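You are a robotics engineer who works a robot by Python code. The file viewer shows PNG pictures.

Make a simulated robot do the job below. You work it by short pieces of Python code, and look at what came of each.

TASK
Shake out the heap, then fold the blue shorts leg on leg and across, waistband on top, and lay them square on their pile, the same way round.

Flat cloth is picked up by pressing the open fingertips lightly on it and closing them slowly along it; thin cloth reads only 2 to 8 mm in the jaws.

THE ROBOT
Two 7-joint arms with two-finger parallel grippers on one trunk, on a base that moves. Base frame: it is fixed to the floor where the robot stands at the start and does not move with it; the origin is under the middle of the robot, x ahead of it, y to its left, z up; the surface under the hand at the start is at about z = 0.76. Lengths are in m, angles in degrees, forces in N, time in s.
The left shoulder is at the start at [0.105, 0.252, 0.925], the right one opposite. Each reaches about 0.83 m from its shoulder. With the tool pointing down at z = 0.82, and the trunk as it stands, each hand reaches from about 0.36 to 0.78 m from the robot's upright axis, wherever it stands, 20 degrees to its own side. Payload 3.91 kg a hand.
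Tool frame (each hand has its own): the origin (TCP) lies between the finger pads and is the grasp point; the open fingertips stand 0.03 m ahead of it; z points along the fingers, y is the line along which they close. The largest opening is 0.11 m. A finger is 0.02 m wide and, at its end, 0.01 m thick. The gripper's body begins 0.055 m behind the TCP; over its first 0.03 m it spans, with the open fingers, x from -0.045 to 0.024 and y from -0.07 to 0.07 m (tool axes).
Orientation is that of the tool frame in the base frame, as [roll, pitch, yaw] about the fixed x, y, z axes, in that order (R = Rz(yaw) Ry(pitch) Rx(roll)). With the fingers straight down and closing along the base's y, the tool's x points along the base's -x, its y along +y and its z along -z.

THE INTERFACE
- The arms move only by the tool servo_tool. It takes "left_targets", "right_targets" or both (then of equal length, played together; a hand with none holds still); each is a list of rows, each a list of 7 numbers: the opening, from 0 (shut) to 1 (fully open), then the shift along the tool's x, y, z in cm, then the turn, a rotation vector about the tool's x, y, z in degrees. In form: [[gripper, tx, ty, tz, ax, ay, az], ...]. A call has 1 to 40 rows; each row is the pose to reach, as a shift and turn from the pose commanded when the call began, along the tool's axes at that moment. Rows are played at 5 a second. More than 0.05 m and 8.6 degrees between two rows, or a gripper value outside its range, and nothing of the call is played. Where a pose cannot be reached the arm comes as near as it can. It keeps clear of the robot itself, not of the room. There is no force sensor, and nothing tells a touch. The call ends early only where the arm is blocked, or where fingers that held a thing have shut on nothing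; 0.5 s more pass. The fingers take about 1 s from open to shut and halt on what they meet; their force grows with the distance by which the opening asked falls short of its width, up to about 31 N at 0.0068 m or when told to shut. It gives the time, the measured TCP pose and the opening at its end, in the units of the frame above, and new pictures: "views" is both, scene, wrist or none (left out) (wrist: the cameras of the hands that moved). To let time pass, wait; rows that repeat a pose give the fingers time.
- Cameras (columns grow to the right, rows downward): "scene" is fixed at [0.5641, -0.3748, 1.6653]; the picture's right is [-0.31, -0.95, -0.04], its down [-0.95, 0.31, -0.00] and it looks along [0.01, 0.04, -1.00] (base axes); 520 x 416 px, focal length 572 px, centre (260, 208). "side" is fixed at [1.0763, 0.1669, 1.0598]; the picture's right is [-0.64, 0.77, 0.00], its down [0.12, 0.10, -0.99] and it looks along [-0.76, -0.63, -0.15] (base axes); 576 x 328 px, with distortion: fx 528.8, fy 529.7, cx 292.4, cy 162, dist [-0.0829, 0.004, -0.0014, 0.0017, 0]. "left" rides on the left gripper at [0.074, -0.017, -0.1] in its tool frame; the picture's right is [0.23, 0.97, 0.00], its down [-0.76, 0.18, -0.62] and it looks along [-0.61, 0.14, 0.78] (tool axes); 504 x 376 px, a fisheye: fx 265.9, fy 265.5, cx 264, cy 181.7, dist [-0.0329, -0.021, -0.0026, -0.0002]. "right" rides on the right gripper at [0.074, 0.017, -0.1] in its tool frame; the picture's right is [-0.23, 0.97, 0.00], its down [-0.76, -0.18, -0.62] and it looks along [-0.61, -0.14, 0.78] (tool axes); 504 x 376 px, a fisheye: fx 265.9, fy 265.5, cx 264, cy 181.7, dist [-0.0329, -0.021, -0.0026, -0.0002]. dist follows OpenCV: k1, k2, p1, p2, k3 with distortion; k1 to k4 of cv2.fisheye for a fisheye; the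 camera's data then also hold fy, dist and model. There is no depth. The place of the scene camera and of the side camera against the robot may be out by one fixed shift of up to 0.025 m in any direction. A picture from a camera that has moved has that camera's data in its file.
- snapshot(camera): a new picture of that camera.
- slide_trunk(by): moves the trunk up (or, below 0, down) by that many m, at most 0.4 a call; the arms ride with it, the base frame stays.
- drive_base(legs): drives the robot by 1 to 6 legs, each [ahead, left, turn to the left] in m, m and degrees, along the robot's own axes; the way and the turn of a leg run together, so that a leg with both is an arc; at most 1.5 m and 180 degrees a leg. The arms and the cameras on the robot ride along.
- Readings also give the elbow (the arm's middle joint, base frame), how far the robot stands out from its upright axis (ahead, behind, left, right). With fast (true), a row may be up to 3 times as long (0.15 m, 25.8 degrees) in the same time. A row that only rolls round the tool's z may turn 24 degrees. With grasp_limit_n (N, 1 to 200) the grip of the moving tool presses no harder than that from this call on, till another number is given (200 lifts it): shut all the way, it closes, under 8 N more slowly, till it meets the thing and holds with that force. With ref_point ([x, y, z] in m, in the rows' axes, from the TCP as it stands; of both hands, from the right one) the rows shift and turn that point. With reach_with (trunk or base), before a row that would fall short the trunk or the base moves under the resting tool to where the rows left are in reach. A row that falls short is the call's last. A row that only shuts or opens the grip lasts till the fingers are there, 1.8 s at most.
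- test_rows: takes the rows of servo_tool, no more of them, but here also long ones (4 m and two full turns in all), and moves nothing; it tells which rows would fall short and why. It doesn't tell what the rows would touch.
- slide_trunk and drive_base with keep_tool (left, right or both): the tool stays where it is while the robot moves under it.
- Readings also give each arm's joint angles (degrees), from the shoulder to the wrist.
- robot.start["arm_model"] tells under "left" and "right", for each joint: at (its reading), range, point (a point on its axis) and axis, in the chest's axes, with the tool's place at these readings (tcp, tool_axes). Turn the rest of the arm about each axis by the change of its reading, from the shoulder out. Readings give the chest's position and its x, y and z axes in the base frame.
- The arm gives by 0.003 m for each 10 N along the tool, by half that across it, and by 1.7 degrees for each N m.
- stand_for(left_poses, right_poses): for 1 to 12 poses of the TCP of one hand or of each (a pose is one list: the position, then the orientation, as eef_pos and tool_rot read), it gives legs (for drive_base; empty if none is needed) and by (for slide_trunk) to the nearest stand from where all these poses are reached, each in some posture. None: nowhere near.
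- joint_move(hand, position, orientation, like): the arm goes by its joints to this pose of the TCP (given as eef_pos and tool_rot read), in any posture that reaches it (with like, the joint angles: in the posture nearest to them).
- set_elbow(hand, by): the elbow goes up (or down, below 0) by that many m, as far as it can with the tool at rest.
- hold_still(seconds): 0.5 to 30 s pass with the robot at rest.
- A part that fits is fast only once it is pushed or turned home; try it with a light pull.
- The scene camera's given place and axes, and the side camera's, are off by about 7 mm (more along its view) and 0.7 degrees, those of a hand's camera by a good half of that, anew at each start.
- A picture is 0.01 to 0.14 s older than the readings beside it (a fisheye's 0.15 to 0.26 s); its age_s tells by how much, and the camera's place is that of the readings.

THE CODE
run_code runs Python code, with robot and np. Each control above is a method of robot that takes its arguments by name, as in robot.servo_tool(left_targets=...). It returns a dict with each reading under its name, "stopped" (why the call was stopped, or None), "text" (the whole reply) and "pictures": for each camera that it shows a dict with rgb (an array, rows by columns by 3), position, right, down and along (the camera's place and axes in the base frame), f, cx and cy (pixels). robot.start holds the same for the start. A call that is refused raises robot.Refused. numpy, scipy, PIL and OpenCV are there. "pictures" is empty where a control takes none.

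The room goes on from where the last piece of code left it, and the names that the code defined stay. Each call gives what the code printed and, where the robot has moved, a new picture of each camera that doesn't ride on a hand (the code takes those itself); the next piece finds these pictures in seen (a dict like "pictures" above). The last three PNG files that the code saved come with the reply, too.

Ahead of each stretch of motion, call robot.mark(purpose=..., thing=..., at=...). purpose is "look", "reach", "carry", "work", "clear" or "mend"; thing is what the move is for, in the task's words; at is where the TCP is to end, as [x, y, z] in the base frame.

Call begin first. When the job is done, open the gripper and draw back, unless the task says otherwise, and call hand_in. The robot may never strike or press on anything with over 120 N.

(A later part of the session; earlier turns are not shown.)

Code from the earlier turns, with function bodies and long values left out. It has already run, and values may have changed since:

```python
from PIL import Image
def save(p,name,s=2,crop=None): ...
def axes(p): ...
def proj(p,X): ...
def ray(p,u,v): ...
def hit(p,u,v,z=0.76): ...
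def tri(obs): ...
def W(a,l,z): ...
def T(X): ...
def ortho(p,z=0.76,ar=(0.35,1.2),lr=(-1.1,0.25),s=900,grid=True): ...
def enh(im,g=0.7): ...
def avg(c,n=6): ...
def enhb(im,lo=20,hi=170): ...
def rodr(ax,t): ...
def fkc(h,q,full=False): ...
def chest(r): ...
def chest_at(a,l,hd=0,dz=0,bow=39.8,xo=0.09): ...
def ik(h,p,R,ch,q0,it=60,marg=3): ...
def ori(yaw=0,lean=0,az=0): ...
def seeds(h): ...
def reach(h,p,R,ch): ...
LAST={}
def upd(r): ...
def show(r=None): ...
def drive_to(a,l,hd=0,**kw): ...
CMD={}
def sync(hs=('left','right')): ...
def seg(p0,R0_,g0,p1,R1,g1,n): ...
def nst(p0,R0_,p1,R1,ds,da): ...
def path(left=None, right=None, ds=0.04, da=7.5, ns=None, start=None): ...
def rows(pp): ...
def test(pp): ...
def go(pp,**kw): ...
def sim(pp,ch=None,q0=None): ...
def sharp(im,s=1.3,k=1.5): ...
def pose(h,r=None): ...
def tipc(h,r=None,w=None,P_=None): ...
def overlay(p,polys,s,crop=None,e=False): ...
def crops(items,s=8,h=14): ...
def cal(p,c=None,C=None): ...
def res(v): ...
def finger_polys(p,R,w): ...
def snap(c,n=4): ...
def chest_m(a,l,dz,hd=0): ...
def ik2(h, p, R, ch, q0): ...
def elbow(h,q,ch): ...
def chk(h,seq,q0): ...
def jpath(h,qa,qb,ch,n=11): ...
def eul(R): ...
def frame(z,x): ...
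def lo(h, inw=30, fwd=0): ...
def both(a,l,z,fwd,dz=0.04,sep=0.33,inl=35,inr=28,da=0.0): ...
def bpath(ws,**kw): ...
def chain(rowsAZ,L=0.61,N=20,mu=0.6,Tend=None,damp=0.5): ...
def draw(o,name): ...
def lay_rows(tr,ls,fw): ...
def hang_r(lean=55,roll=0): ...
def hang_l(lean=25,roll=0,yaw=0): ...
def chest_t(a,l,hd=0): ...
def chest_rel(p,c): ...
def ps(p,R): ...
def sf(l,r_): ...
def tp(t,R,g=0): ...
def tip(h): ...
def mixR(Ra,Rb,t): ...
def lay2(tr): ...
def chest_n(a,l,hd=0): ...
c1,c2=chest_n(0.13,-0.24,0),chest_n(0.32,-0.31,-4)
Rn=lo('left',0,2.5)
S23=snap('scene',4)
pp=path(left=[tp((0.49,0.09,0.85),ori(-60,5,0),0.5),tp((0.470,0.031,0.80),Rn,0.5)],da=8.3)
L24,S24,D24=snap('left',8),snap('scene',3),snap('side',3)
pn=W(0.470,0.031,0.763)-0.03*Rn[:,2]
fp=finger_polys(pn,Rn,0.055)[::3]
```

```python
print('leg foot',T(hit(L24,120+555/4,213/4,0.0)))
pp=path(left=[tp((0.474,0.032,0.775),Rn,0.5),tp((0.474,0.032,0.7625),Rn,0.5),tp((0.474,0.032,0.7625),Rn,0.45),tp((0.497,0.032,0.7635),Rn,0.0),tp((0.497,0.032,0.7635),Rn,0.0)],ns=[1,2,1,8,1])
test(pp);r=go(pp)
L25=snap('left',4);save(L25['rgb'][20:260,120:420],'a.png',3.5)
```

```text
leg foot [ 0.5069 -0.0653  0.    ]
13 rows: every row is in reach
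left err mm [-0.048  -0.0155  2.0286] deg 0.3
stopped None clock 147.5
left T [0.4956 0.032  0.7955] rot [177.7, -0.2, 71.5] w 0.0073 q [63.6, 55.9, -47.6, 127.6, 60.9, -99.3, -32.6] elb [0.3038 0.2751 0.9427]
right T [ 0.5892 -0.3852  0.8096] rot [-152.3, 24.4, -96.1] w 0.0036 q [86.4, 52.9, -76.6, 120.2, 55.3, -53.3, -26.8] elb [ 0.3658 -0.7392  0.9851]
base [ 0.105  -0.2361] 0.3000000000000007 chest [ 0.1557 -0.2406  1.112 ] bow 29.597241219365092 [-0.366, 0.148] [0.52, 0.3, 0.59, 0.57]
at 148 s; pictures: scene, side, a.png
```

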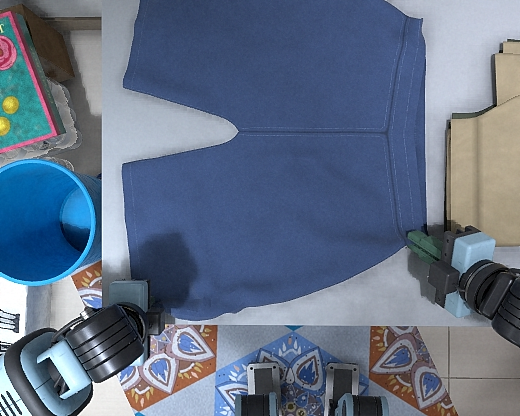

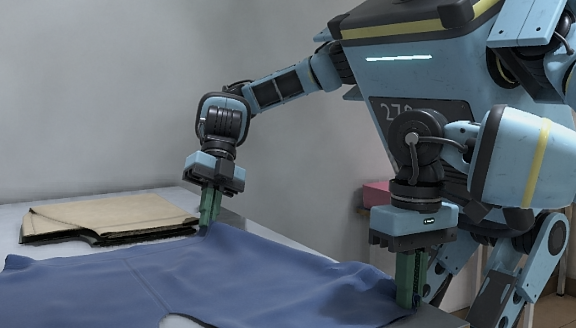

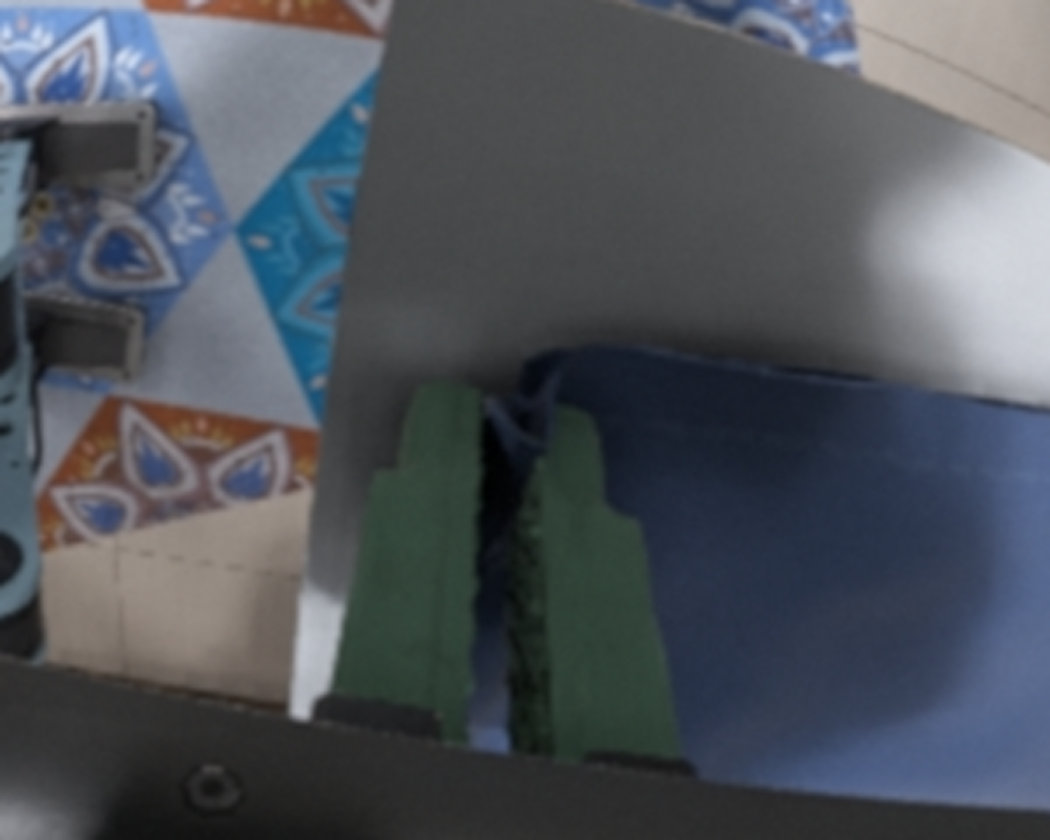

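```python
def foldwp(th):
    t=np.radians(th)
    fl=np.interp(th,[0,45,90,140,180],[2.5,14,18,14,10]);il=np.interp(th,[0,60,120,180],[0,12,12,3])
    frt=np.interp(th,[0,90,180],[25,10,-12])
    rl=np.interp(th,[0,90,180],[0.268,0.265,0.258]);rr=np.interp(th,[0,90,180],[0.163,0.163,0.155])
    return tp((0.765-rl*np.cos(t),0.032,0.770+0.245*np.sin(t)+0.012*th/180),lo('left',il,fl)),tp((0.765-rr*np.cos(t),-0.372,0.783+0.142*np.sin(t)+0.006*th/180),lo('right',26,frt))
pp=bpath([foldwp(t) for t in np.arange(6,91,6)],ds=0.04)
sim(pp);test(pp)
robot.mark(purpose='work',thing='fold the blue shorts leg on leg',at=[float(v) for v in W(*foldwp(180)[0][0])])
r=go(pp)
S26,D26,L26,R26=snap('scene',1),snap('side',1),snap('left',1),snap('right',1)
save(L26,'a.png',2);save(R26,'b.png',2)
```

```text
left max err 0.0000 at 14 q end [ 107.   33.  -42.   75.   67. -104.  -62.]
right max err 0.0000 at 14 q end [110.  30. -69.  70.  91. -79. -54.]
15 rows: every row is in reach
left err mm [-0.0928 -0.2135 -0.1082] deg 0.5
right err mm [-0.0245  0.4706 -0.2542] deg 0.2
stopped None clock 151.0
left T [0.7558 0.038  1.0488] rot [162.0, 11.2, 67.7] w 0.0034 q [111.1, 36.3, -50.6, 74.8, 73.6, -99.5, -60.6] elb [0.4539 0.191  1.0779]
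right T [ 0.7603 -0.3847  0.9543] rot [-168.8, 25.4, -103.5] w 0.0036 q [110.6, 29.7, -69.4, 70.7, 91.4, -78.7, -53.9] elb [ 0.4759 -0.6321  1.064 ]
base [ 0.105  -0.2361] 0.3000000000000007 chest [ 0.1564 -0.2403  1.1112] bow 29.669750337402906 [-0.366, 0.148] [0.71, 0.3, 0.51, 0.47]
at 152 s; pictures: scene, side, a.png, b.png
```

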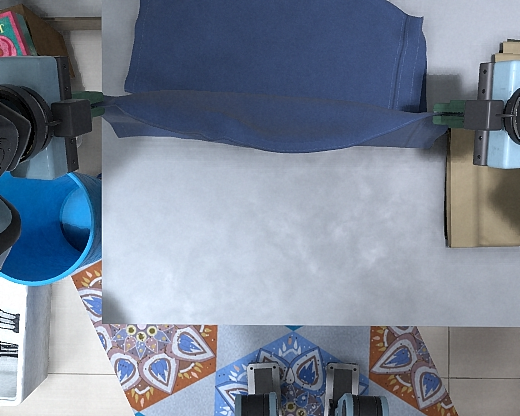

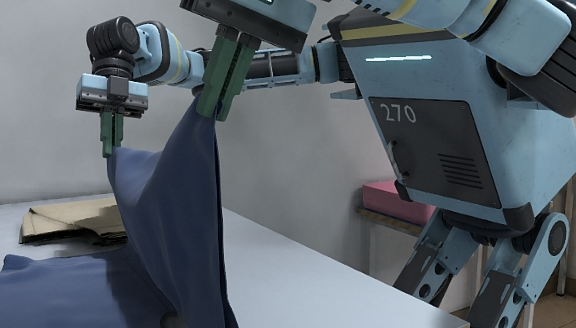

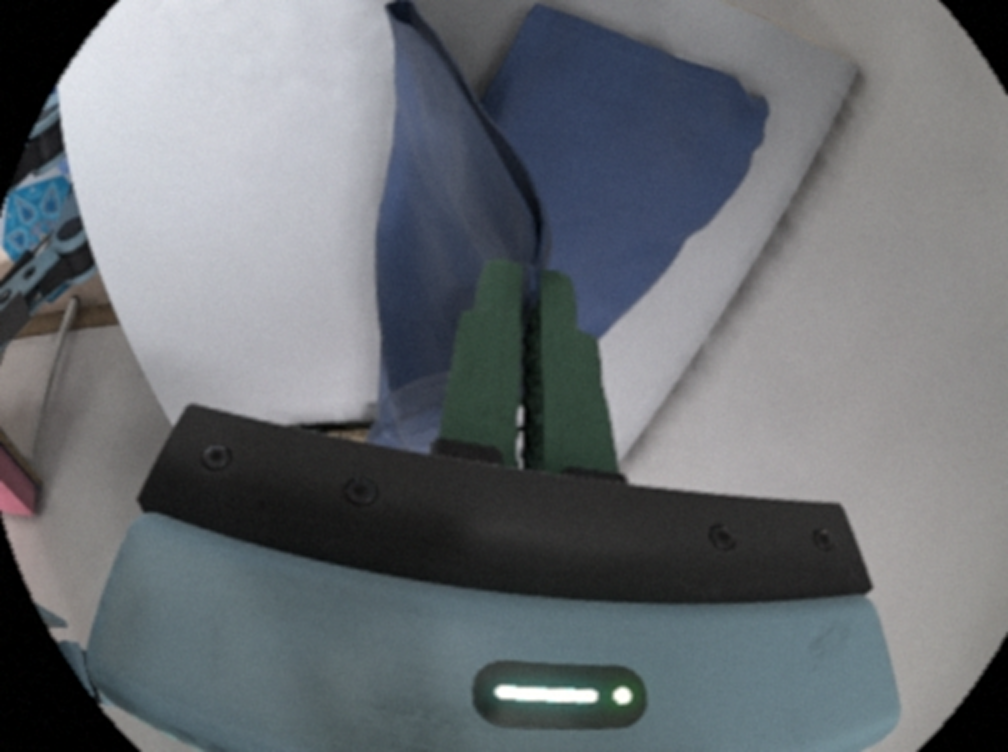

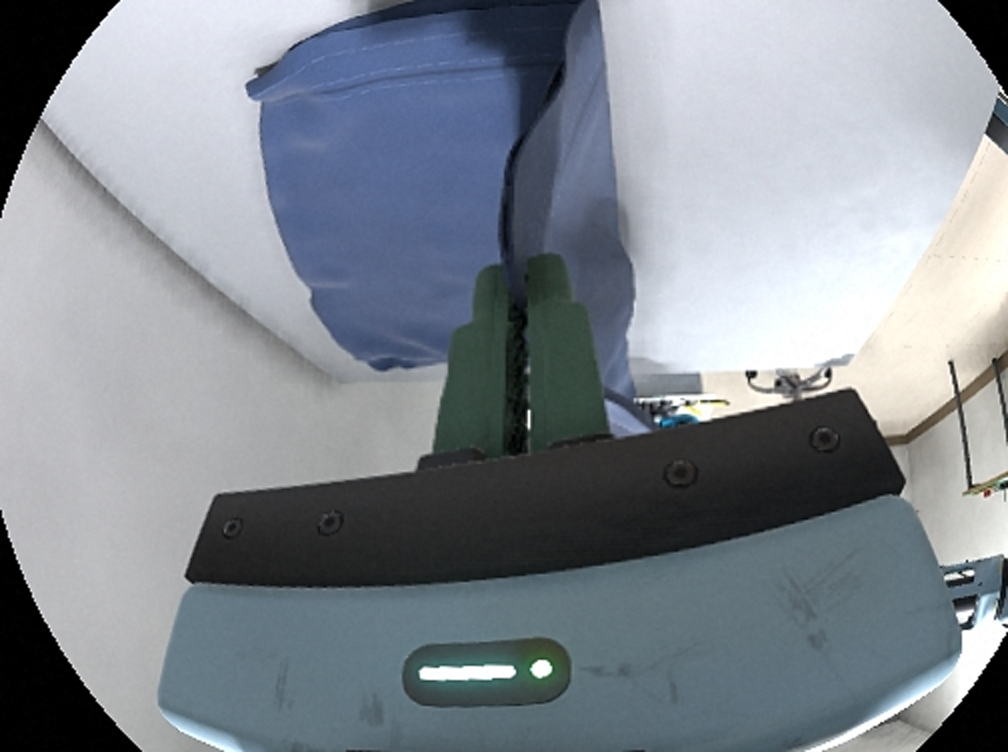

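```python
r=drive_to(0.315,-0.31,-4,keep_tool='both');show();sync()
S27,D27,L27,R27=snap('scene',2),snap('side',2),snap('left',6),snap('right',4)
Image.fromarray(ortho(L27,z=0.768,ar=(0.70,1.2),lr=(-0.55,0.15),s=1700)).save('a.png')
Image.fromarray(ortho(R27,z=0.768,ar=(0.70,1.2),lr=(-0.55,0.15),s=1700)).save('b.png')
print(tip('left'),tip('right'))
```

```text
stopped None clock 158.2
left T [0.7532 0.0386 1.0491] rot [161.6, 11.2, 68.0] w 0.0034 q [90.2, 84.1, -34.6, 124.2, 98.7, -92.0, -47.2] elb [0.4787 0.2561 1.099 ]
right T [ 0.7569 -0.3846  0.9539] rot [-168.9, 25.6, -103.9] w 0.0036 q [106.4, 33.9, -71.5, 118.4, 81.7, -77.3, -14.1] elb [ 0.6353 -0.7531  1.0459]
base [ 0.309  -0.3158] -4.099999999999998 chest [ 0.3621 -0.318   1.1126] bow 29.557712759012155 [-0.367, 0.147] [0.5, 0.3, 0.65, 0.49]
[0.7623 0.0325 1.0212] [ 0.7617 -0.3715  0.9274]
at 159 s; pictures: scene, side, a.png, b.png
```

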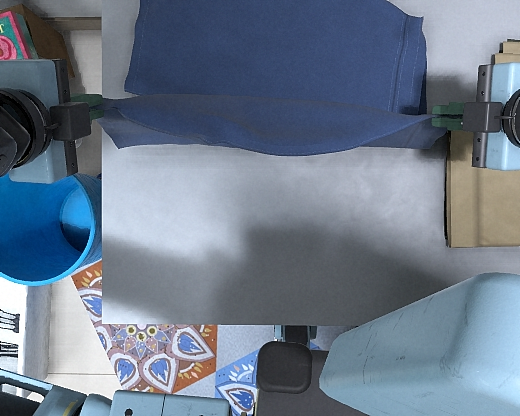

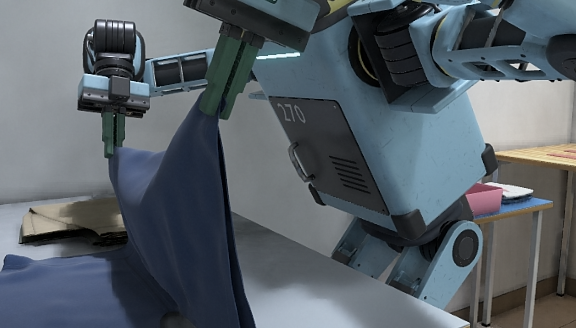

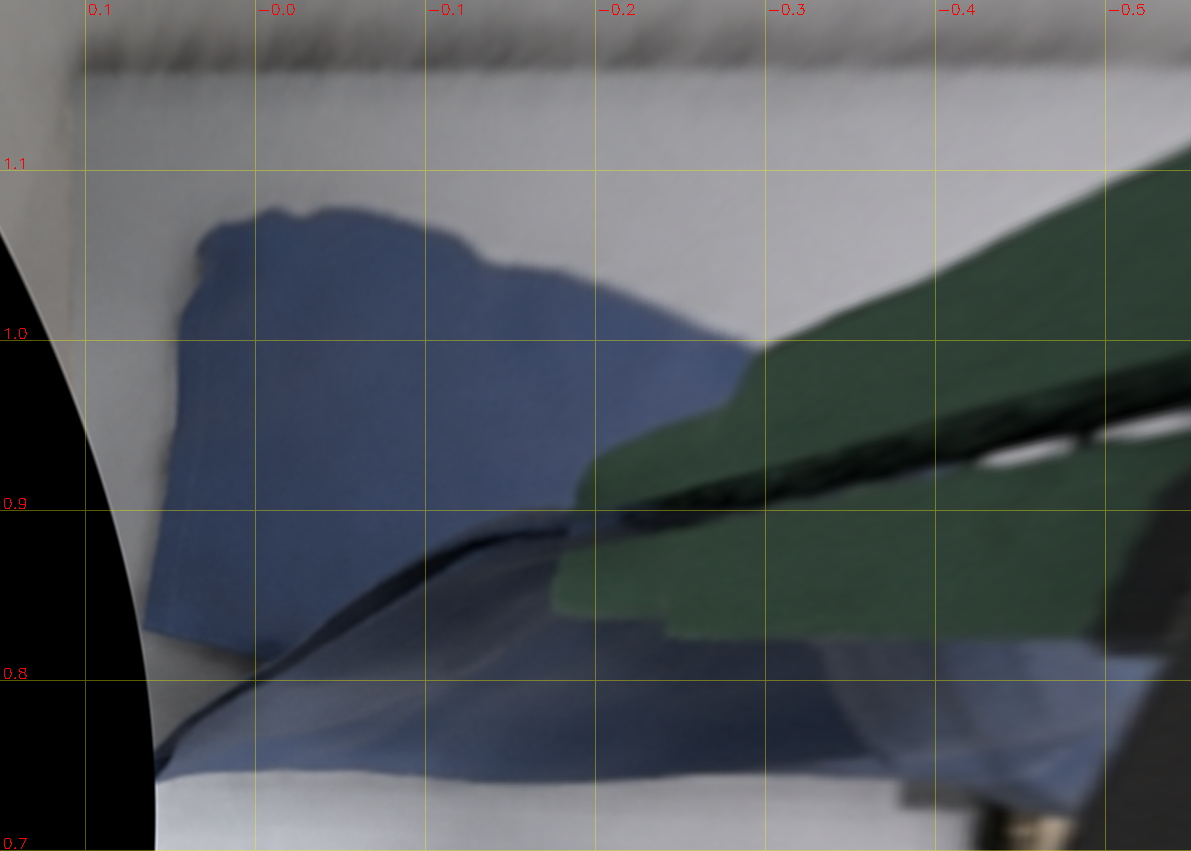

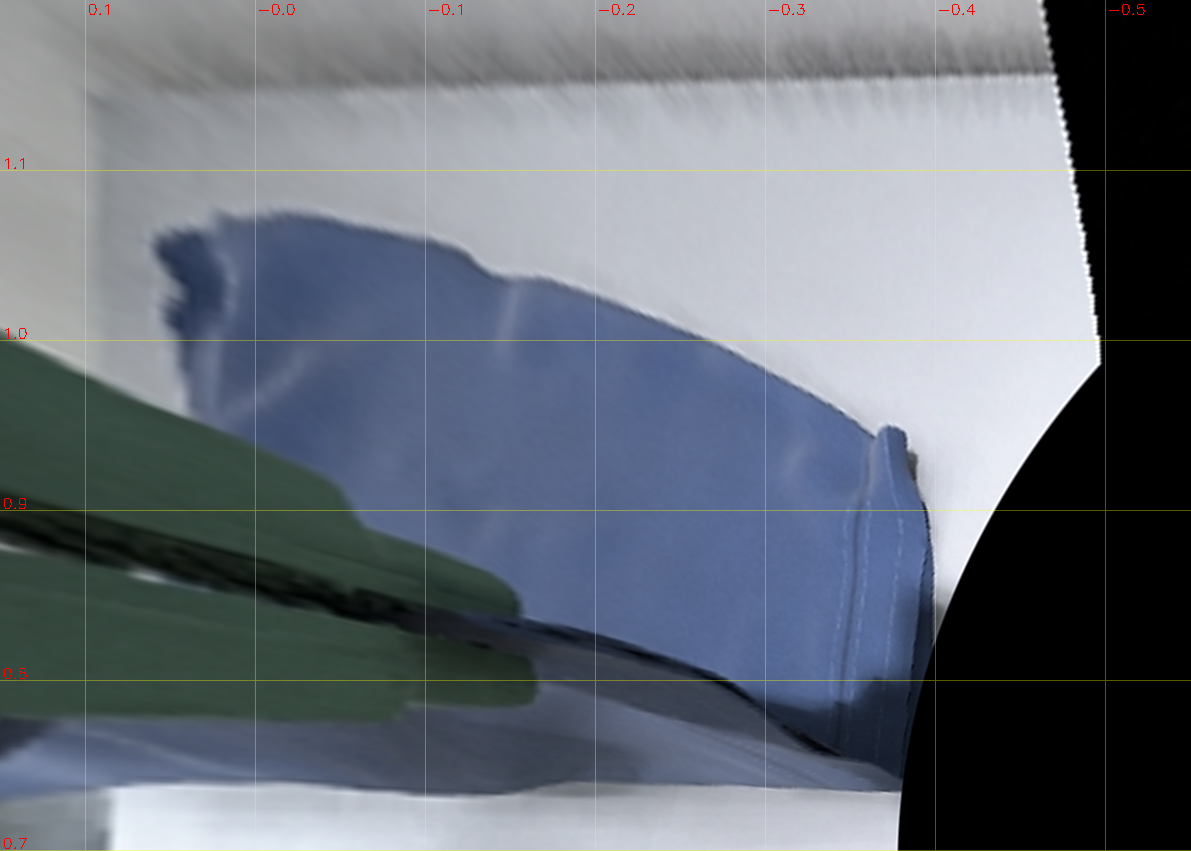

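```python
def foldwp2(th):
    t=np.radians(th);u=(th-90)/90
    fl=np.interp(th,[90,140,180],[18,12,10]);il=np.interp(th,[90,120,180],[11,11,3])
    frt=np.interp(th,[90,180],[10,-12])
    return tp((0.763-(0.268)*np.cos(t),0.032-0.006*u,0.776+0.245*np.sin(t)+0.012*u),lo('left',il,fl)),tp((0.762-0.157*np.cos(t),-0.372-0.003*u,0.785+0.142*np.sin(t)+0.010*u),lo('right',26,frt))
pp=bpath([foldwp2(t) for t in np.arange(96,181,6)],ds=0.04)
sim(pp);test(pp)
r=go(pp)
S28,D28,L28,R28=snap('scene',2),snap('side',2),snap('left',4),snap('right',4)
Image.fromarray(ortho(S28,z=0.772,ar=(0.65,1.0),lr=(-0.55,0.15),s=1700)).save('a.png')
save(L28,'b.png',2.2);save(R28,'c.png',2.2)
```

```text
left max err 0.0000 at 0 q end [ 97.  33. -55.  46.  62. -82. -79.]
right max err 0.0000 at 14 q end [103.   6. -74.  43.  97. -84. -59.]
15 rows: every row is in reach
left err mm [-0.4437  0.2017 -0.2037] deg 0.2
right err mm [-0.6986  0.1452  0.4254] deg 0.2
stopped None clock 162.5
left T [1.0254 0.0278 0.8173] rot [170.0, 2.8, 71.1] w 0.0034 q [97.0, 32.9, -54.7, 46.6, 61.9, -82.0, -79.0] elb [0.6851 0.072  1.0062]
right T [ 0.9239 -0.388   0.8218] rot [166.8, 25.5, -114.0] w 0.0036 q [102.5, 6.5, -72.9, 43.4, 95.9, -84.4, -58.9] elb [ 0.6815 -0.6039  1.0132]
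base [ 0.309  -0.3158] -4.099999999999998 chest [ 0.362  -0.3179  1.1121] bow 29.590652067509062 [-0.367, 0.147] [0.74, 0.3, 0.5, 0.34]
at 163 s; pictures: scene, side, a.png, b.png, c.png
```

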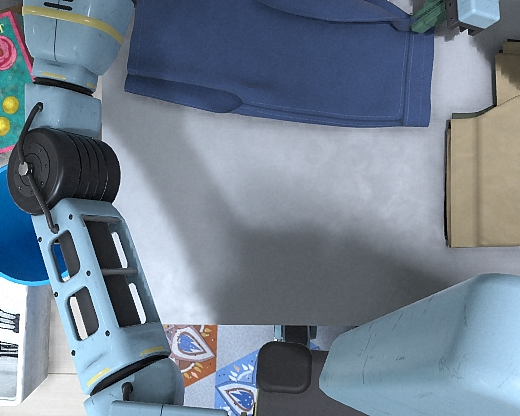

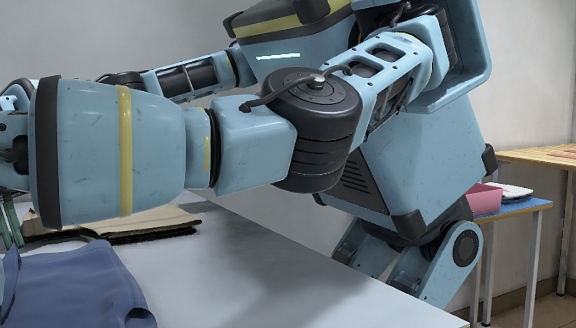

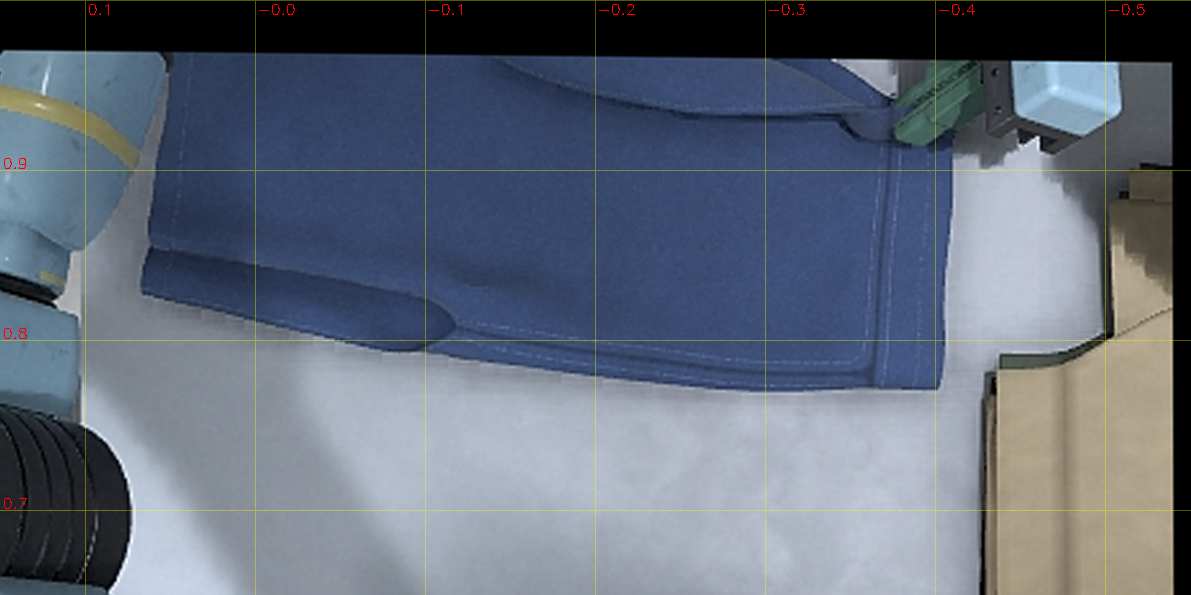

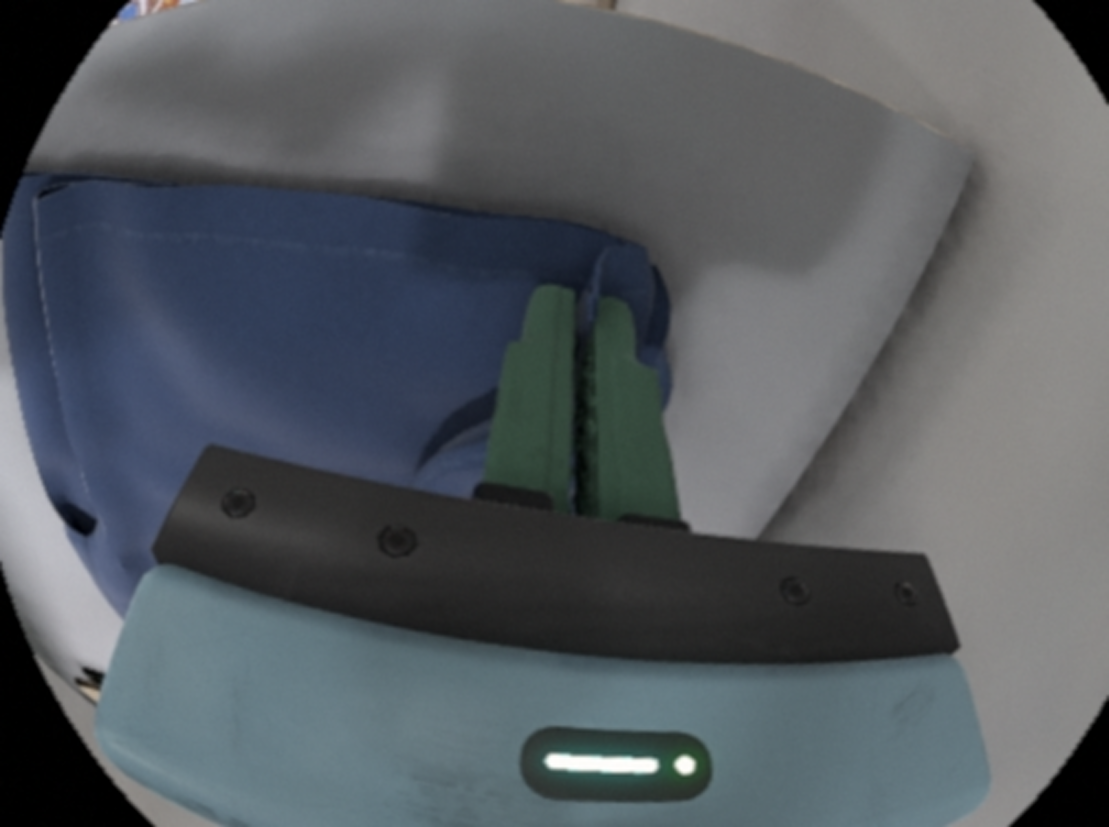

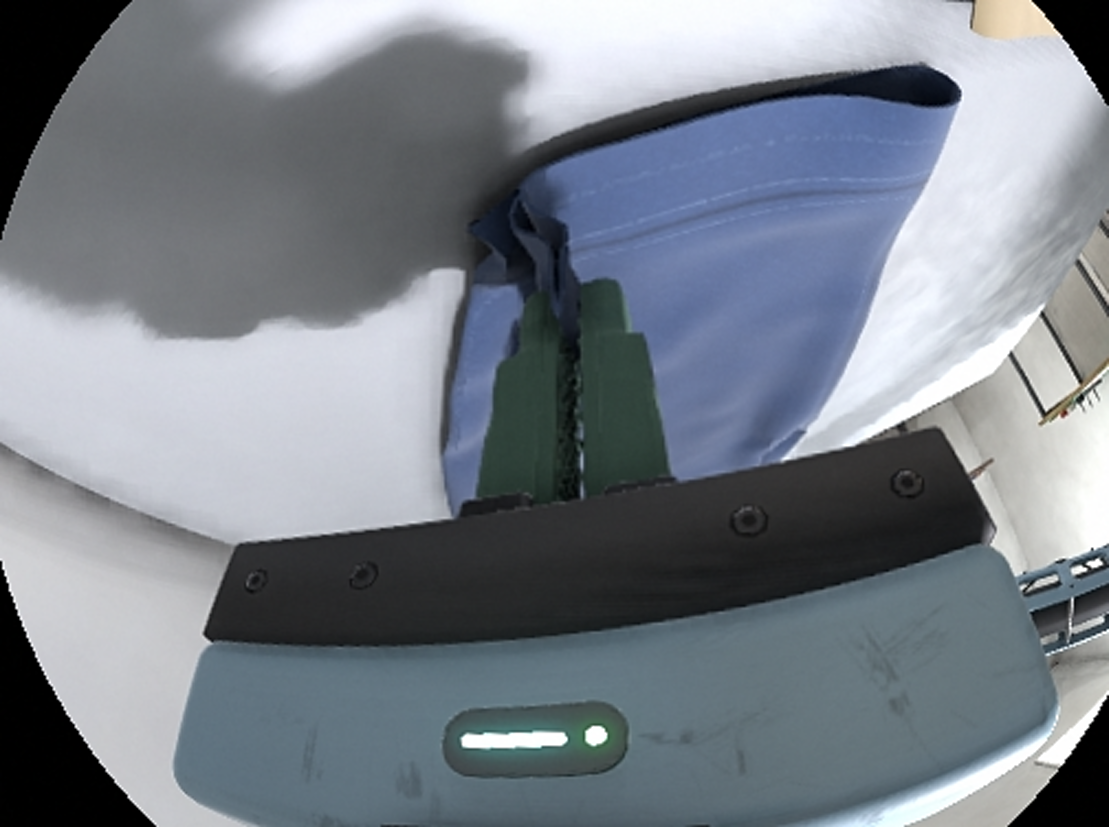

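```python
def wpf(al,zl,ar,zr,fl,fr,il=12,ll=0.029,lr=-0.373): return tp((al,ll,zl),lo('left',il,fl)),tp((ar,lr,zr),lo('right',26,fr))
up_=[wpf(1.02,0.83,0.905,0.82,10,-12,6),wpf(0.82,1.025,0.785,0.925,2,-18,20),wpf(0.765,1.025,0.755,0.93,-8,-25,25,0.031)]
pp=bpath(up_,ds=0.03)
sim(pp);test(pp)
dn=[wpf(0.815,1.02,0.775,0.918,-6,-25,25),wpf(0.93,0.908,0.838,0.857,2,-23,15),wpf(1.048,0.79,0.90,0.797,12,-20,4,0.026,-0.375)]
p2=bpath(dn,ds=0.02,start={h:pp[h][-1] for h in pp});test({h:pp[h]+p2[h] for h in pp})
```

```text
left max err 0.0000 at 2 q end [  91.   69.  -32.  101.  113. -113.  -45.]
right max err 0.0000 at 0 q end [105.  25. -68.  92. 110. -93. -20.]
14 rows: every row is in reach
34 rows: every row is in reach
at 163 s; pictures: scene, side
```

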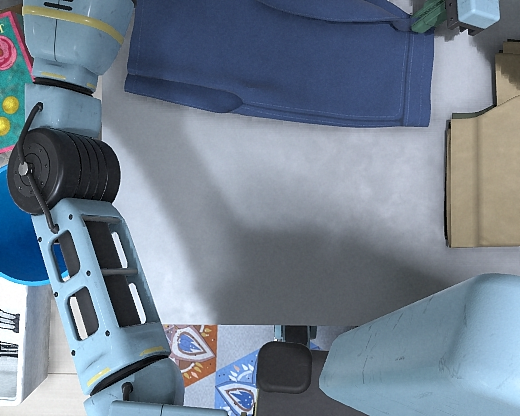

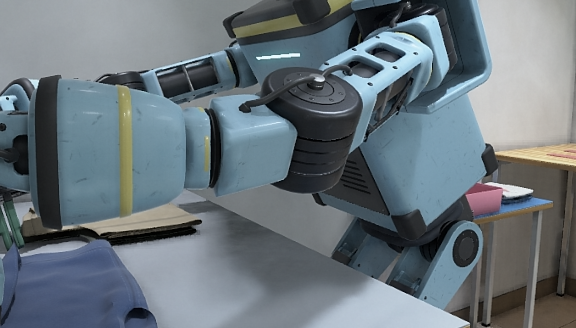

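```python
robot.mark(purpose='mend',thing='top leg of the blue shorts, laid too far',at=[float(v) for v in pp['left'][-1][0]])
r=go(pp)
S29,D29,L29,R29=snap('scene',2),snap('side',2),snap('left',4),snap('right',4)
Image.fromarray(ortho(S29,z=0.772,ar=(0.65,1.0),lr=(-0.55,0.15),s=1700)).save('a.png')
save(L29,'b.png',2.2);save(R29,'c.png',2.2)
```

```text
left err mm [-0.577  -0.3812  0.5754] deg 0.2
right err mm [-0.4428 -0.3354  0.5625] deg 0.3
stopped None clock 165.8
left T [0.7682 0.0433 1.0525] rot [-171.1, 24.9, 75.3] w 0.0034 q [100.2, 72.6, -44.8, 100.7, 116.3, -108.7, -47.7] elb [0.5397 0.2333 1.0829]
right T [ 0.766  -0.3865  0.955 ] rot [152.9, 23.3, -120.0] w 0.0036 q [104.6, 25.0, -67.5, 92.3, 109.8, -93.2, -19.7] elb [ 0.658  -0.7076  1.0319]
base [ 0.309  -0.3158] -4.099999999999998 chest [ 0.3622 -0.3179  1.112 ] bow 29.60383080167327 [-0.367, 0.147] [0.6, 0.3, 0.63, 0.44]
at 167 s; pictures: scene, side, a.png, b.png, c.png
```

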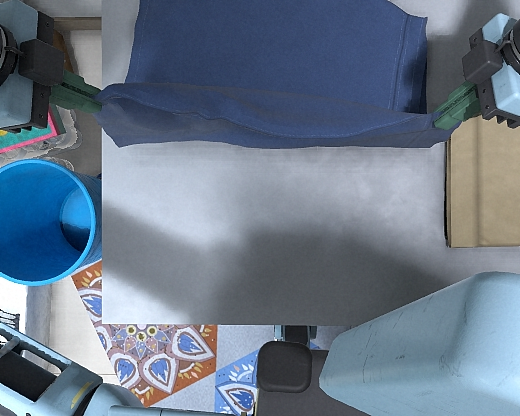

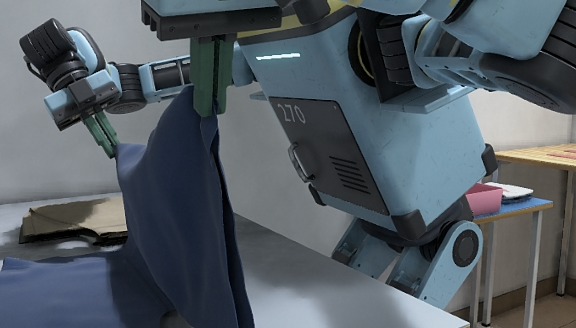

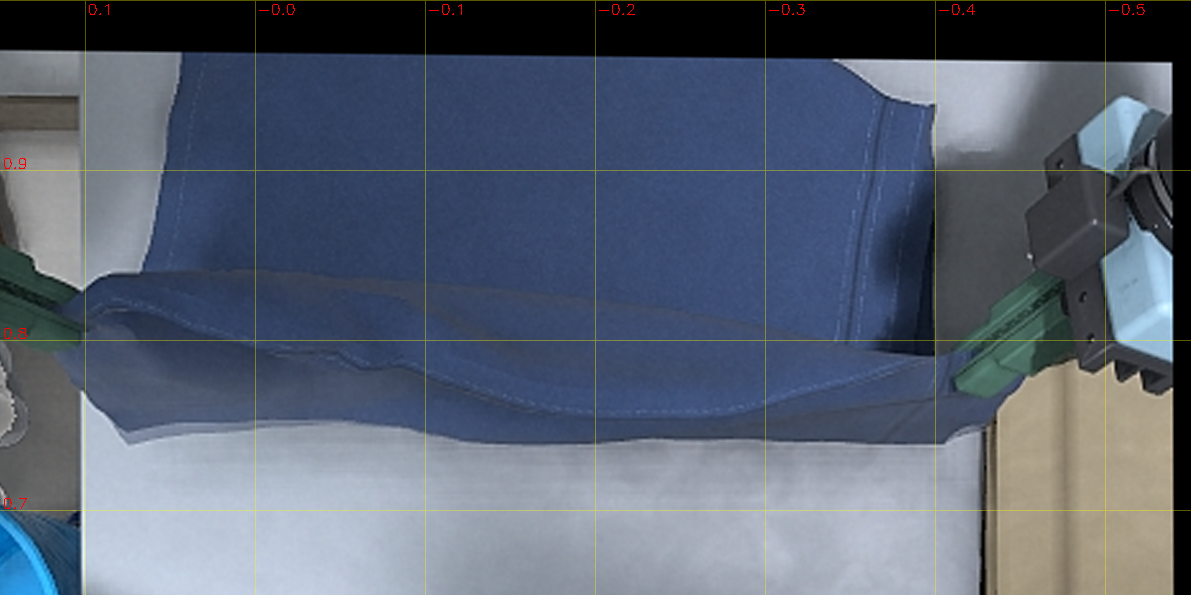

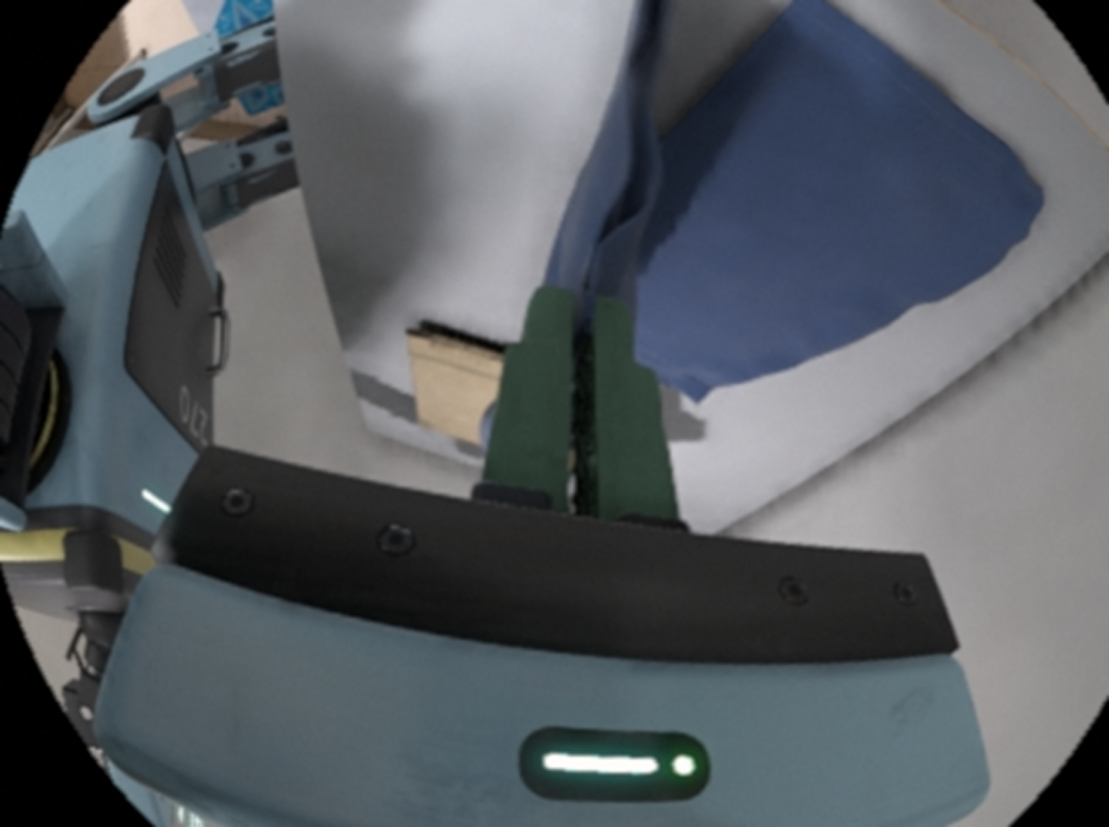

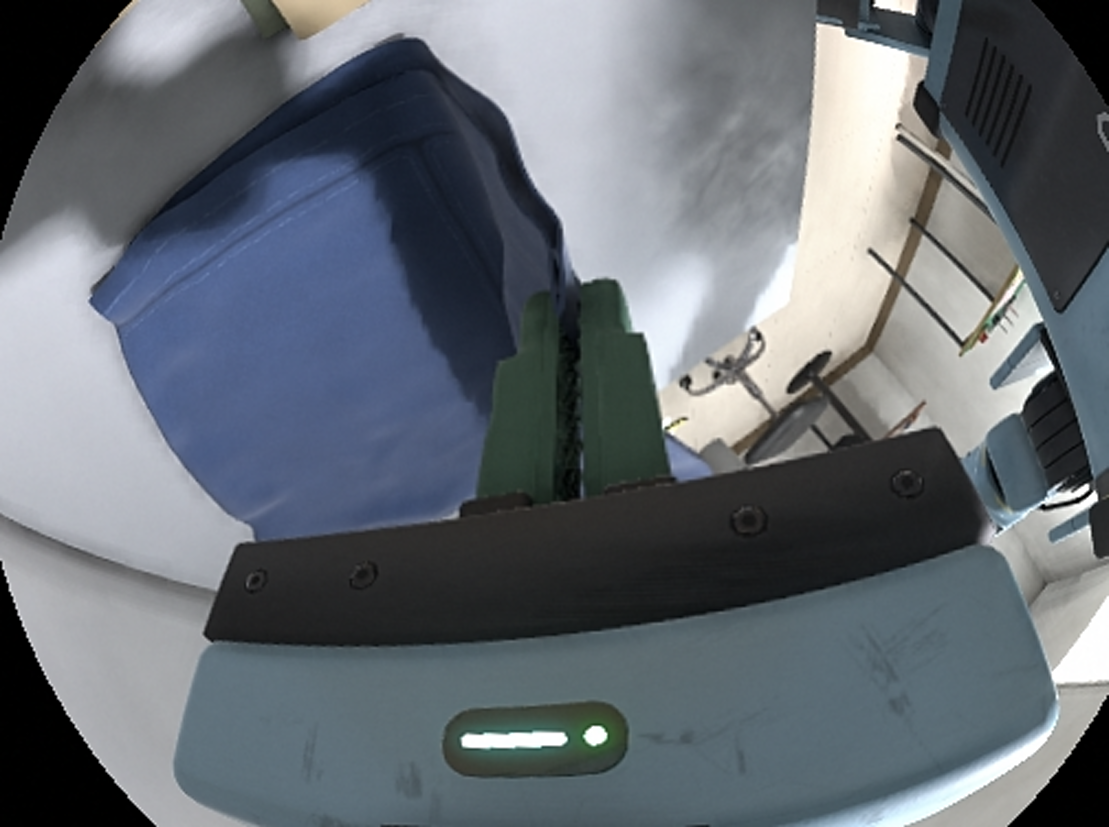

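```python
robot.mark(purpose='work',thing='fold the blue shorts leg on leg',at=[float(v) for v in W(1.042,0.028,0.82)])
dn=[wpf(0.81,1.015,0.772,0.918,-6,-25,25,0.032),wpf(0.922,0.905,0.835,0.857,2,-23,15,0.031)]
pp=bpath(dn,ds=0.02);r=go(pp)
S30,D30,L30,R30=snap('scene',2),snap('side',2),snap('left',2),snap('right',2)
Image.fromarray(ortho(S30,z=0.772,ar=(0.65,1.0),lr=(-0.55,0.15),s=1700)).save('a.png')
save(L30,'b.png',2.2);save(R30,'c.png',2.2)
```

```text
left err mm [-0.6157 -0.177  -0.0601] deg 0.1
right err mm [-0.3992  0.1855  0.3797] deg 0.1
stopped None clock 170.2
left T [0.9204 0.0386 0.9339] rot [177.8, 15.0, 71.0] w 0.0034 q [98.3, 53.1, -52.5, 76.7, 85.9, -98.4, -66.4] elb [0.6258 0.1683 1.0411]
right T [ 0.8451 -0.386   0.8822] rot [154.8, 23.7, -119.1] w 0.0036 q [102.2, 16.4, -70.8, 68.2, 103.2, -92.6, -38.2] elb [ 0.6704 -0.6601  1.015 ]
base [ 0.309  -0.3159] -4.099999999999998 chest [ 0.3617 -0.318   1.113 ] bow 29.524784186131214 [-0.367, 0.147] [0.68, 0.3, 0.58, 0.4]
at 170 s; pictures: scene, side, a.png, b.png, c.png
```

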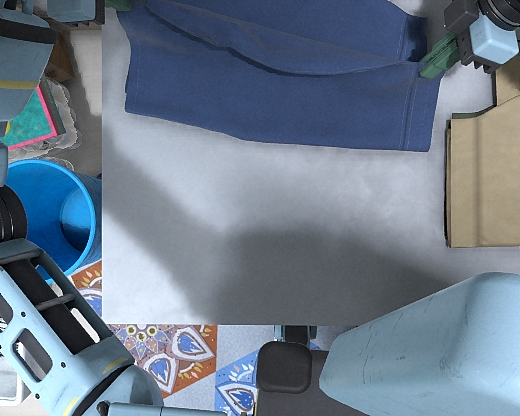

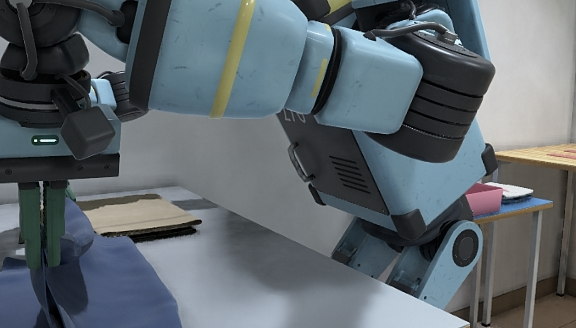

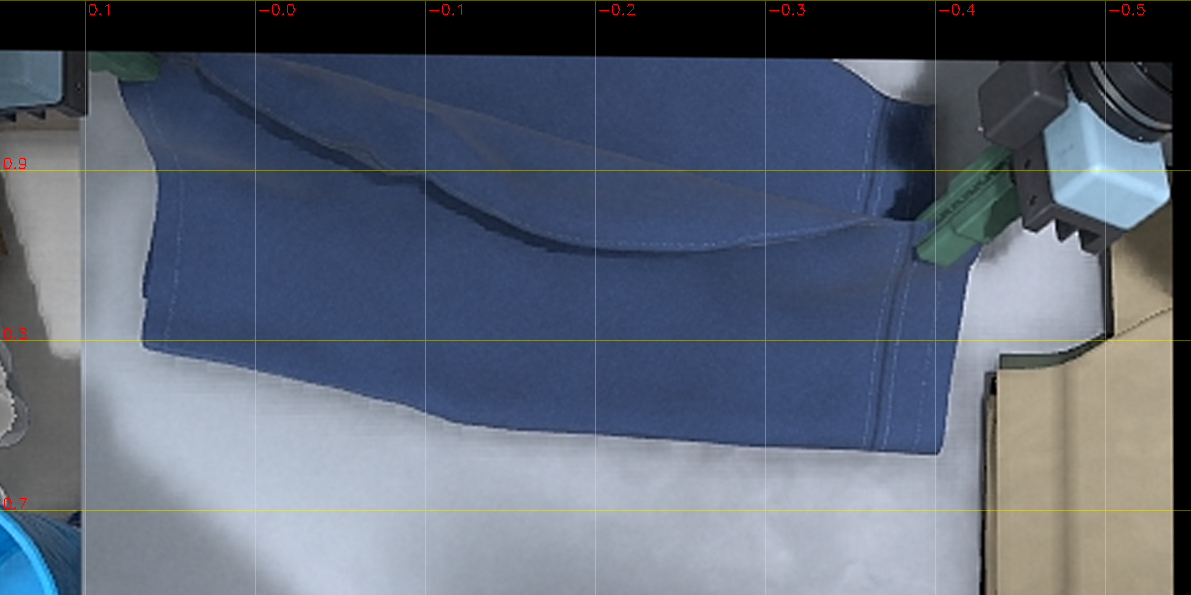

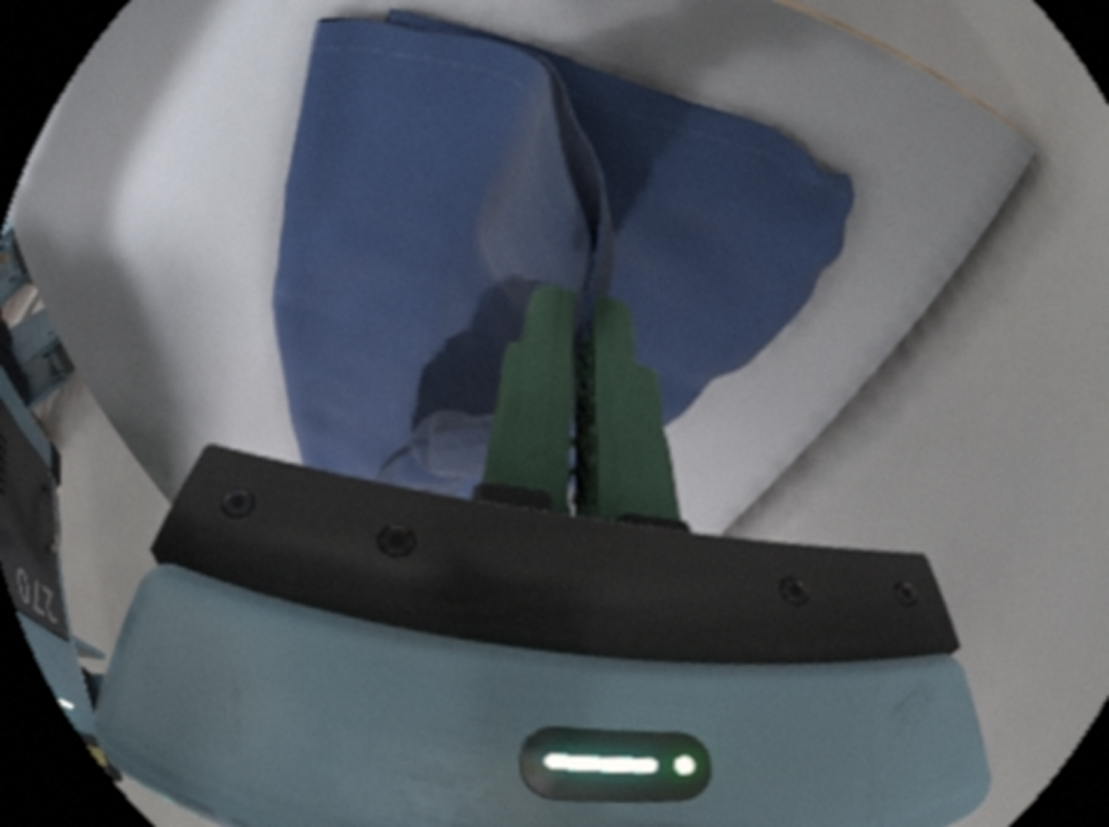

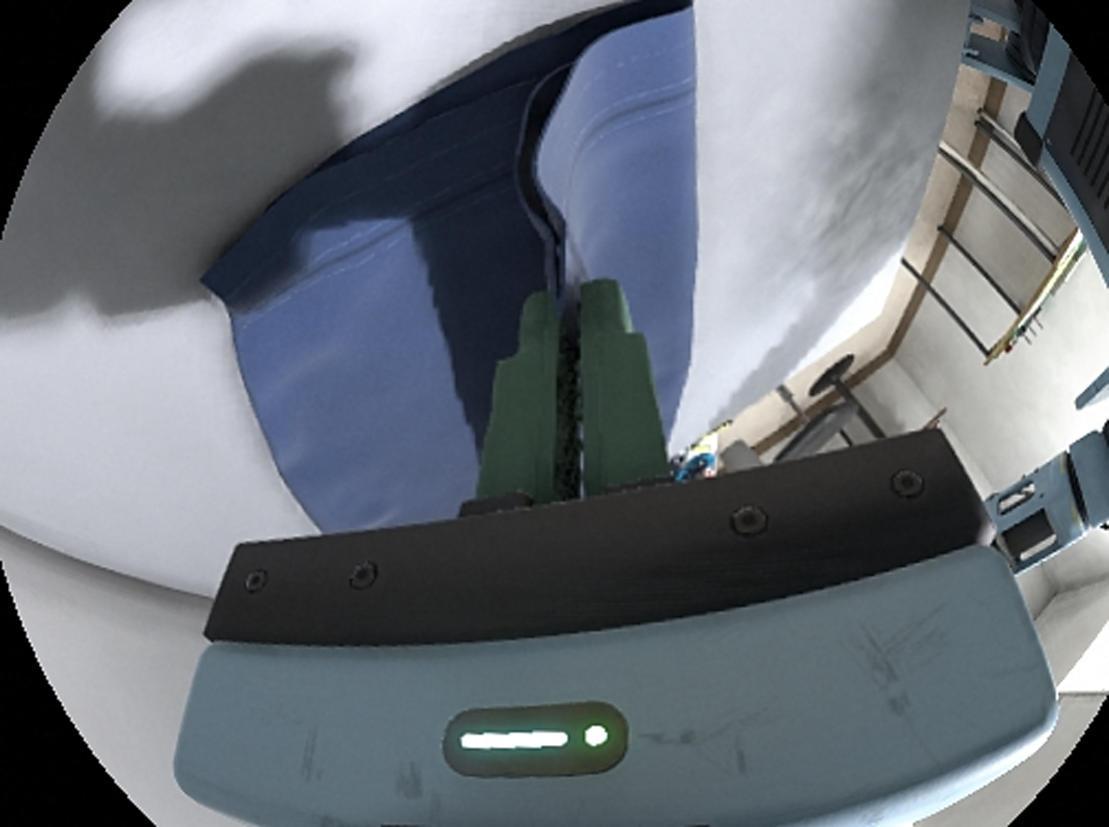

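```python
dn=[wpf(0.965,0.90,0.876,0.855,5,-22,12,0.031),wpf(1.015,0.838,0.905,0.822,9,-18,7,0.029,-0.374),wpf(1.052,0.79,0.926,0.795,12,-15,4,0.027,-0.374)]
pp=bpath(dn,ds=0.016);test(pp);r=go(pp)
S31,D31,L31,R31=snap('scene',2),snap('side',2),snap('left',3),snap('right',3)
Image.fromarray(ortho(S31,z=0.772,ar=(0.65,1.0),lr=(-0.55,0.15),s=1700)).save('a.png')
save(L31,'b.png',2.2);save(R31,'c.png',2.2)
```

```text
12 rows: every row is in reach
left err mm [-0.5323  0.0268  0.2271] deg 0.2
right err mm [-0.9438 -0.2589  0.7549] deg 0.2
stopped None clock 173.3
left T [1.0452 0.0291 0.8195] rot [168.1, 3.8, 70.6] w 0.0034 q [101.5, 30.1, -61.2, 37.1, 67.6, -76.6, -83.5] elb [0.6982 0.0552 1.0241]
right T [ 0.932  -0.3874  0.8218] rot [163.4, 24.9, -115.5] w 0.0036 q [104.1, 0.1, -71.3, 29.3, 96.0, -88.3, -64.9] elb [ 0.6859 -0.5667  1.024 ]
base [ 0.309  -0.3159] -4.099999999999998 chest [ 0.3618 -0.3181  1.1131] bow 29.524784186131214 [-0.367, 0.147] [0.75, 0.3, 0.5, 0.32]
at 173 s; pictures: scene, side, a.png, b.png, c.png
```

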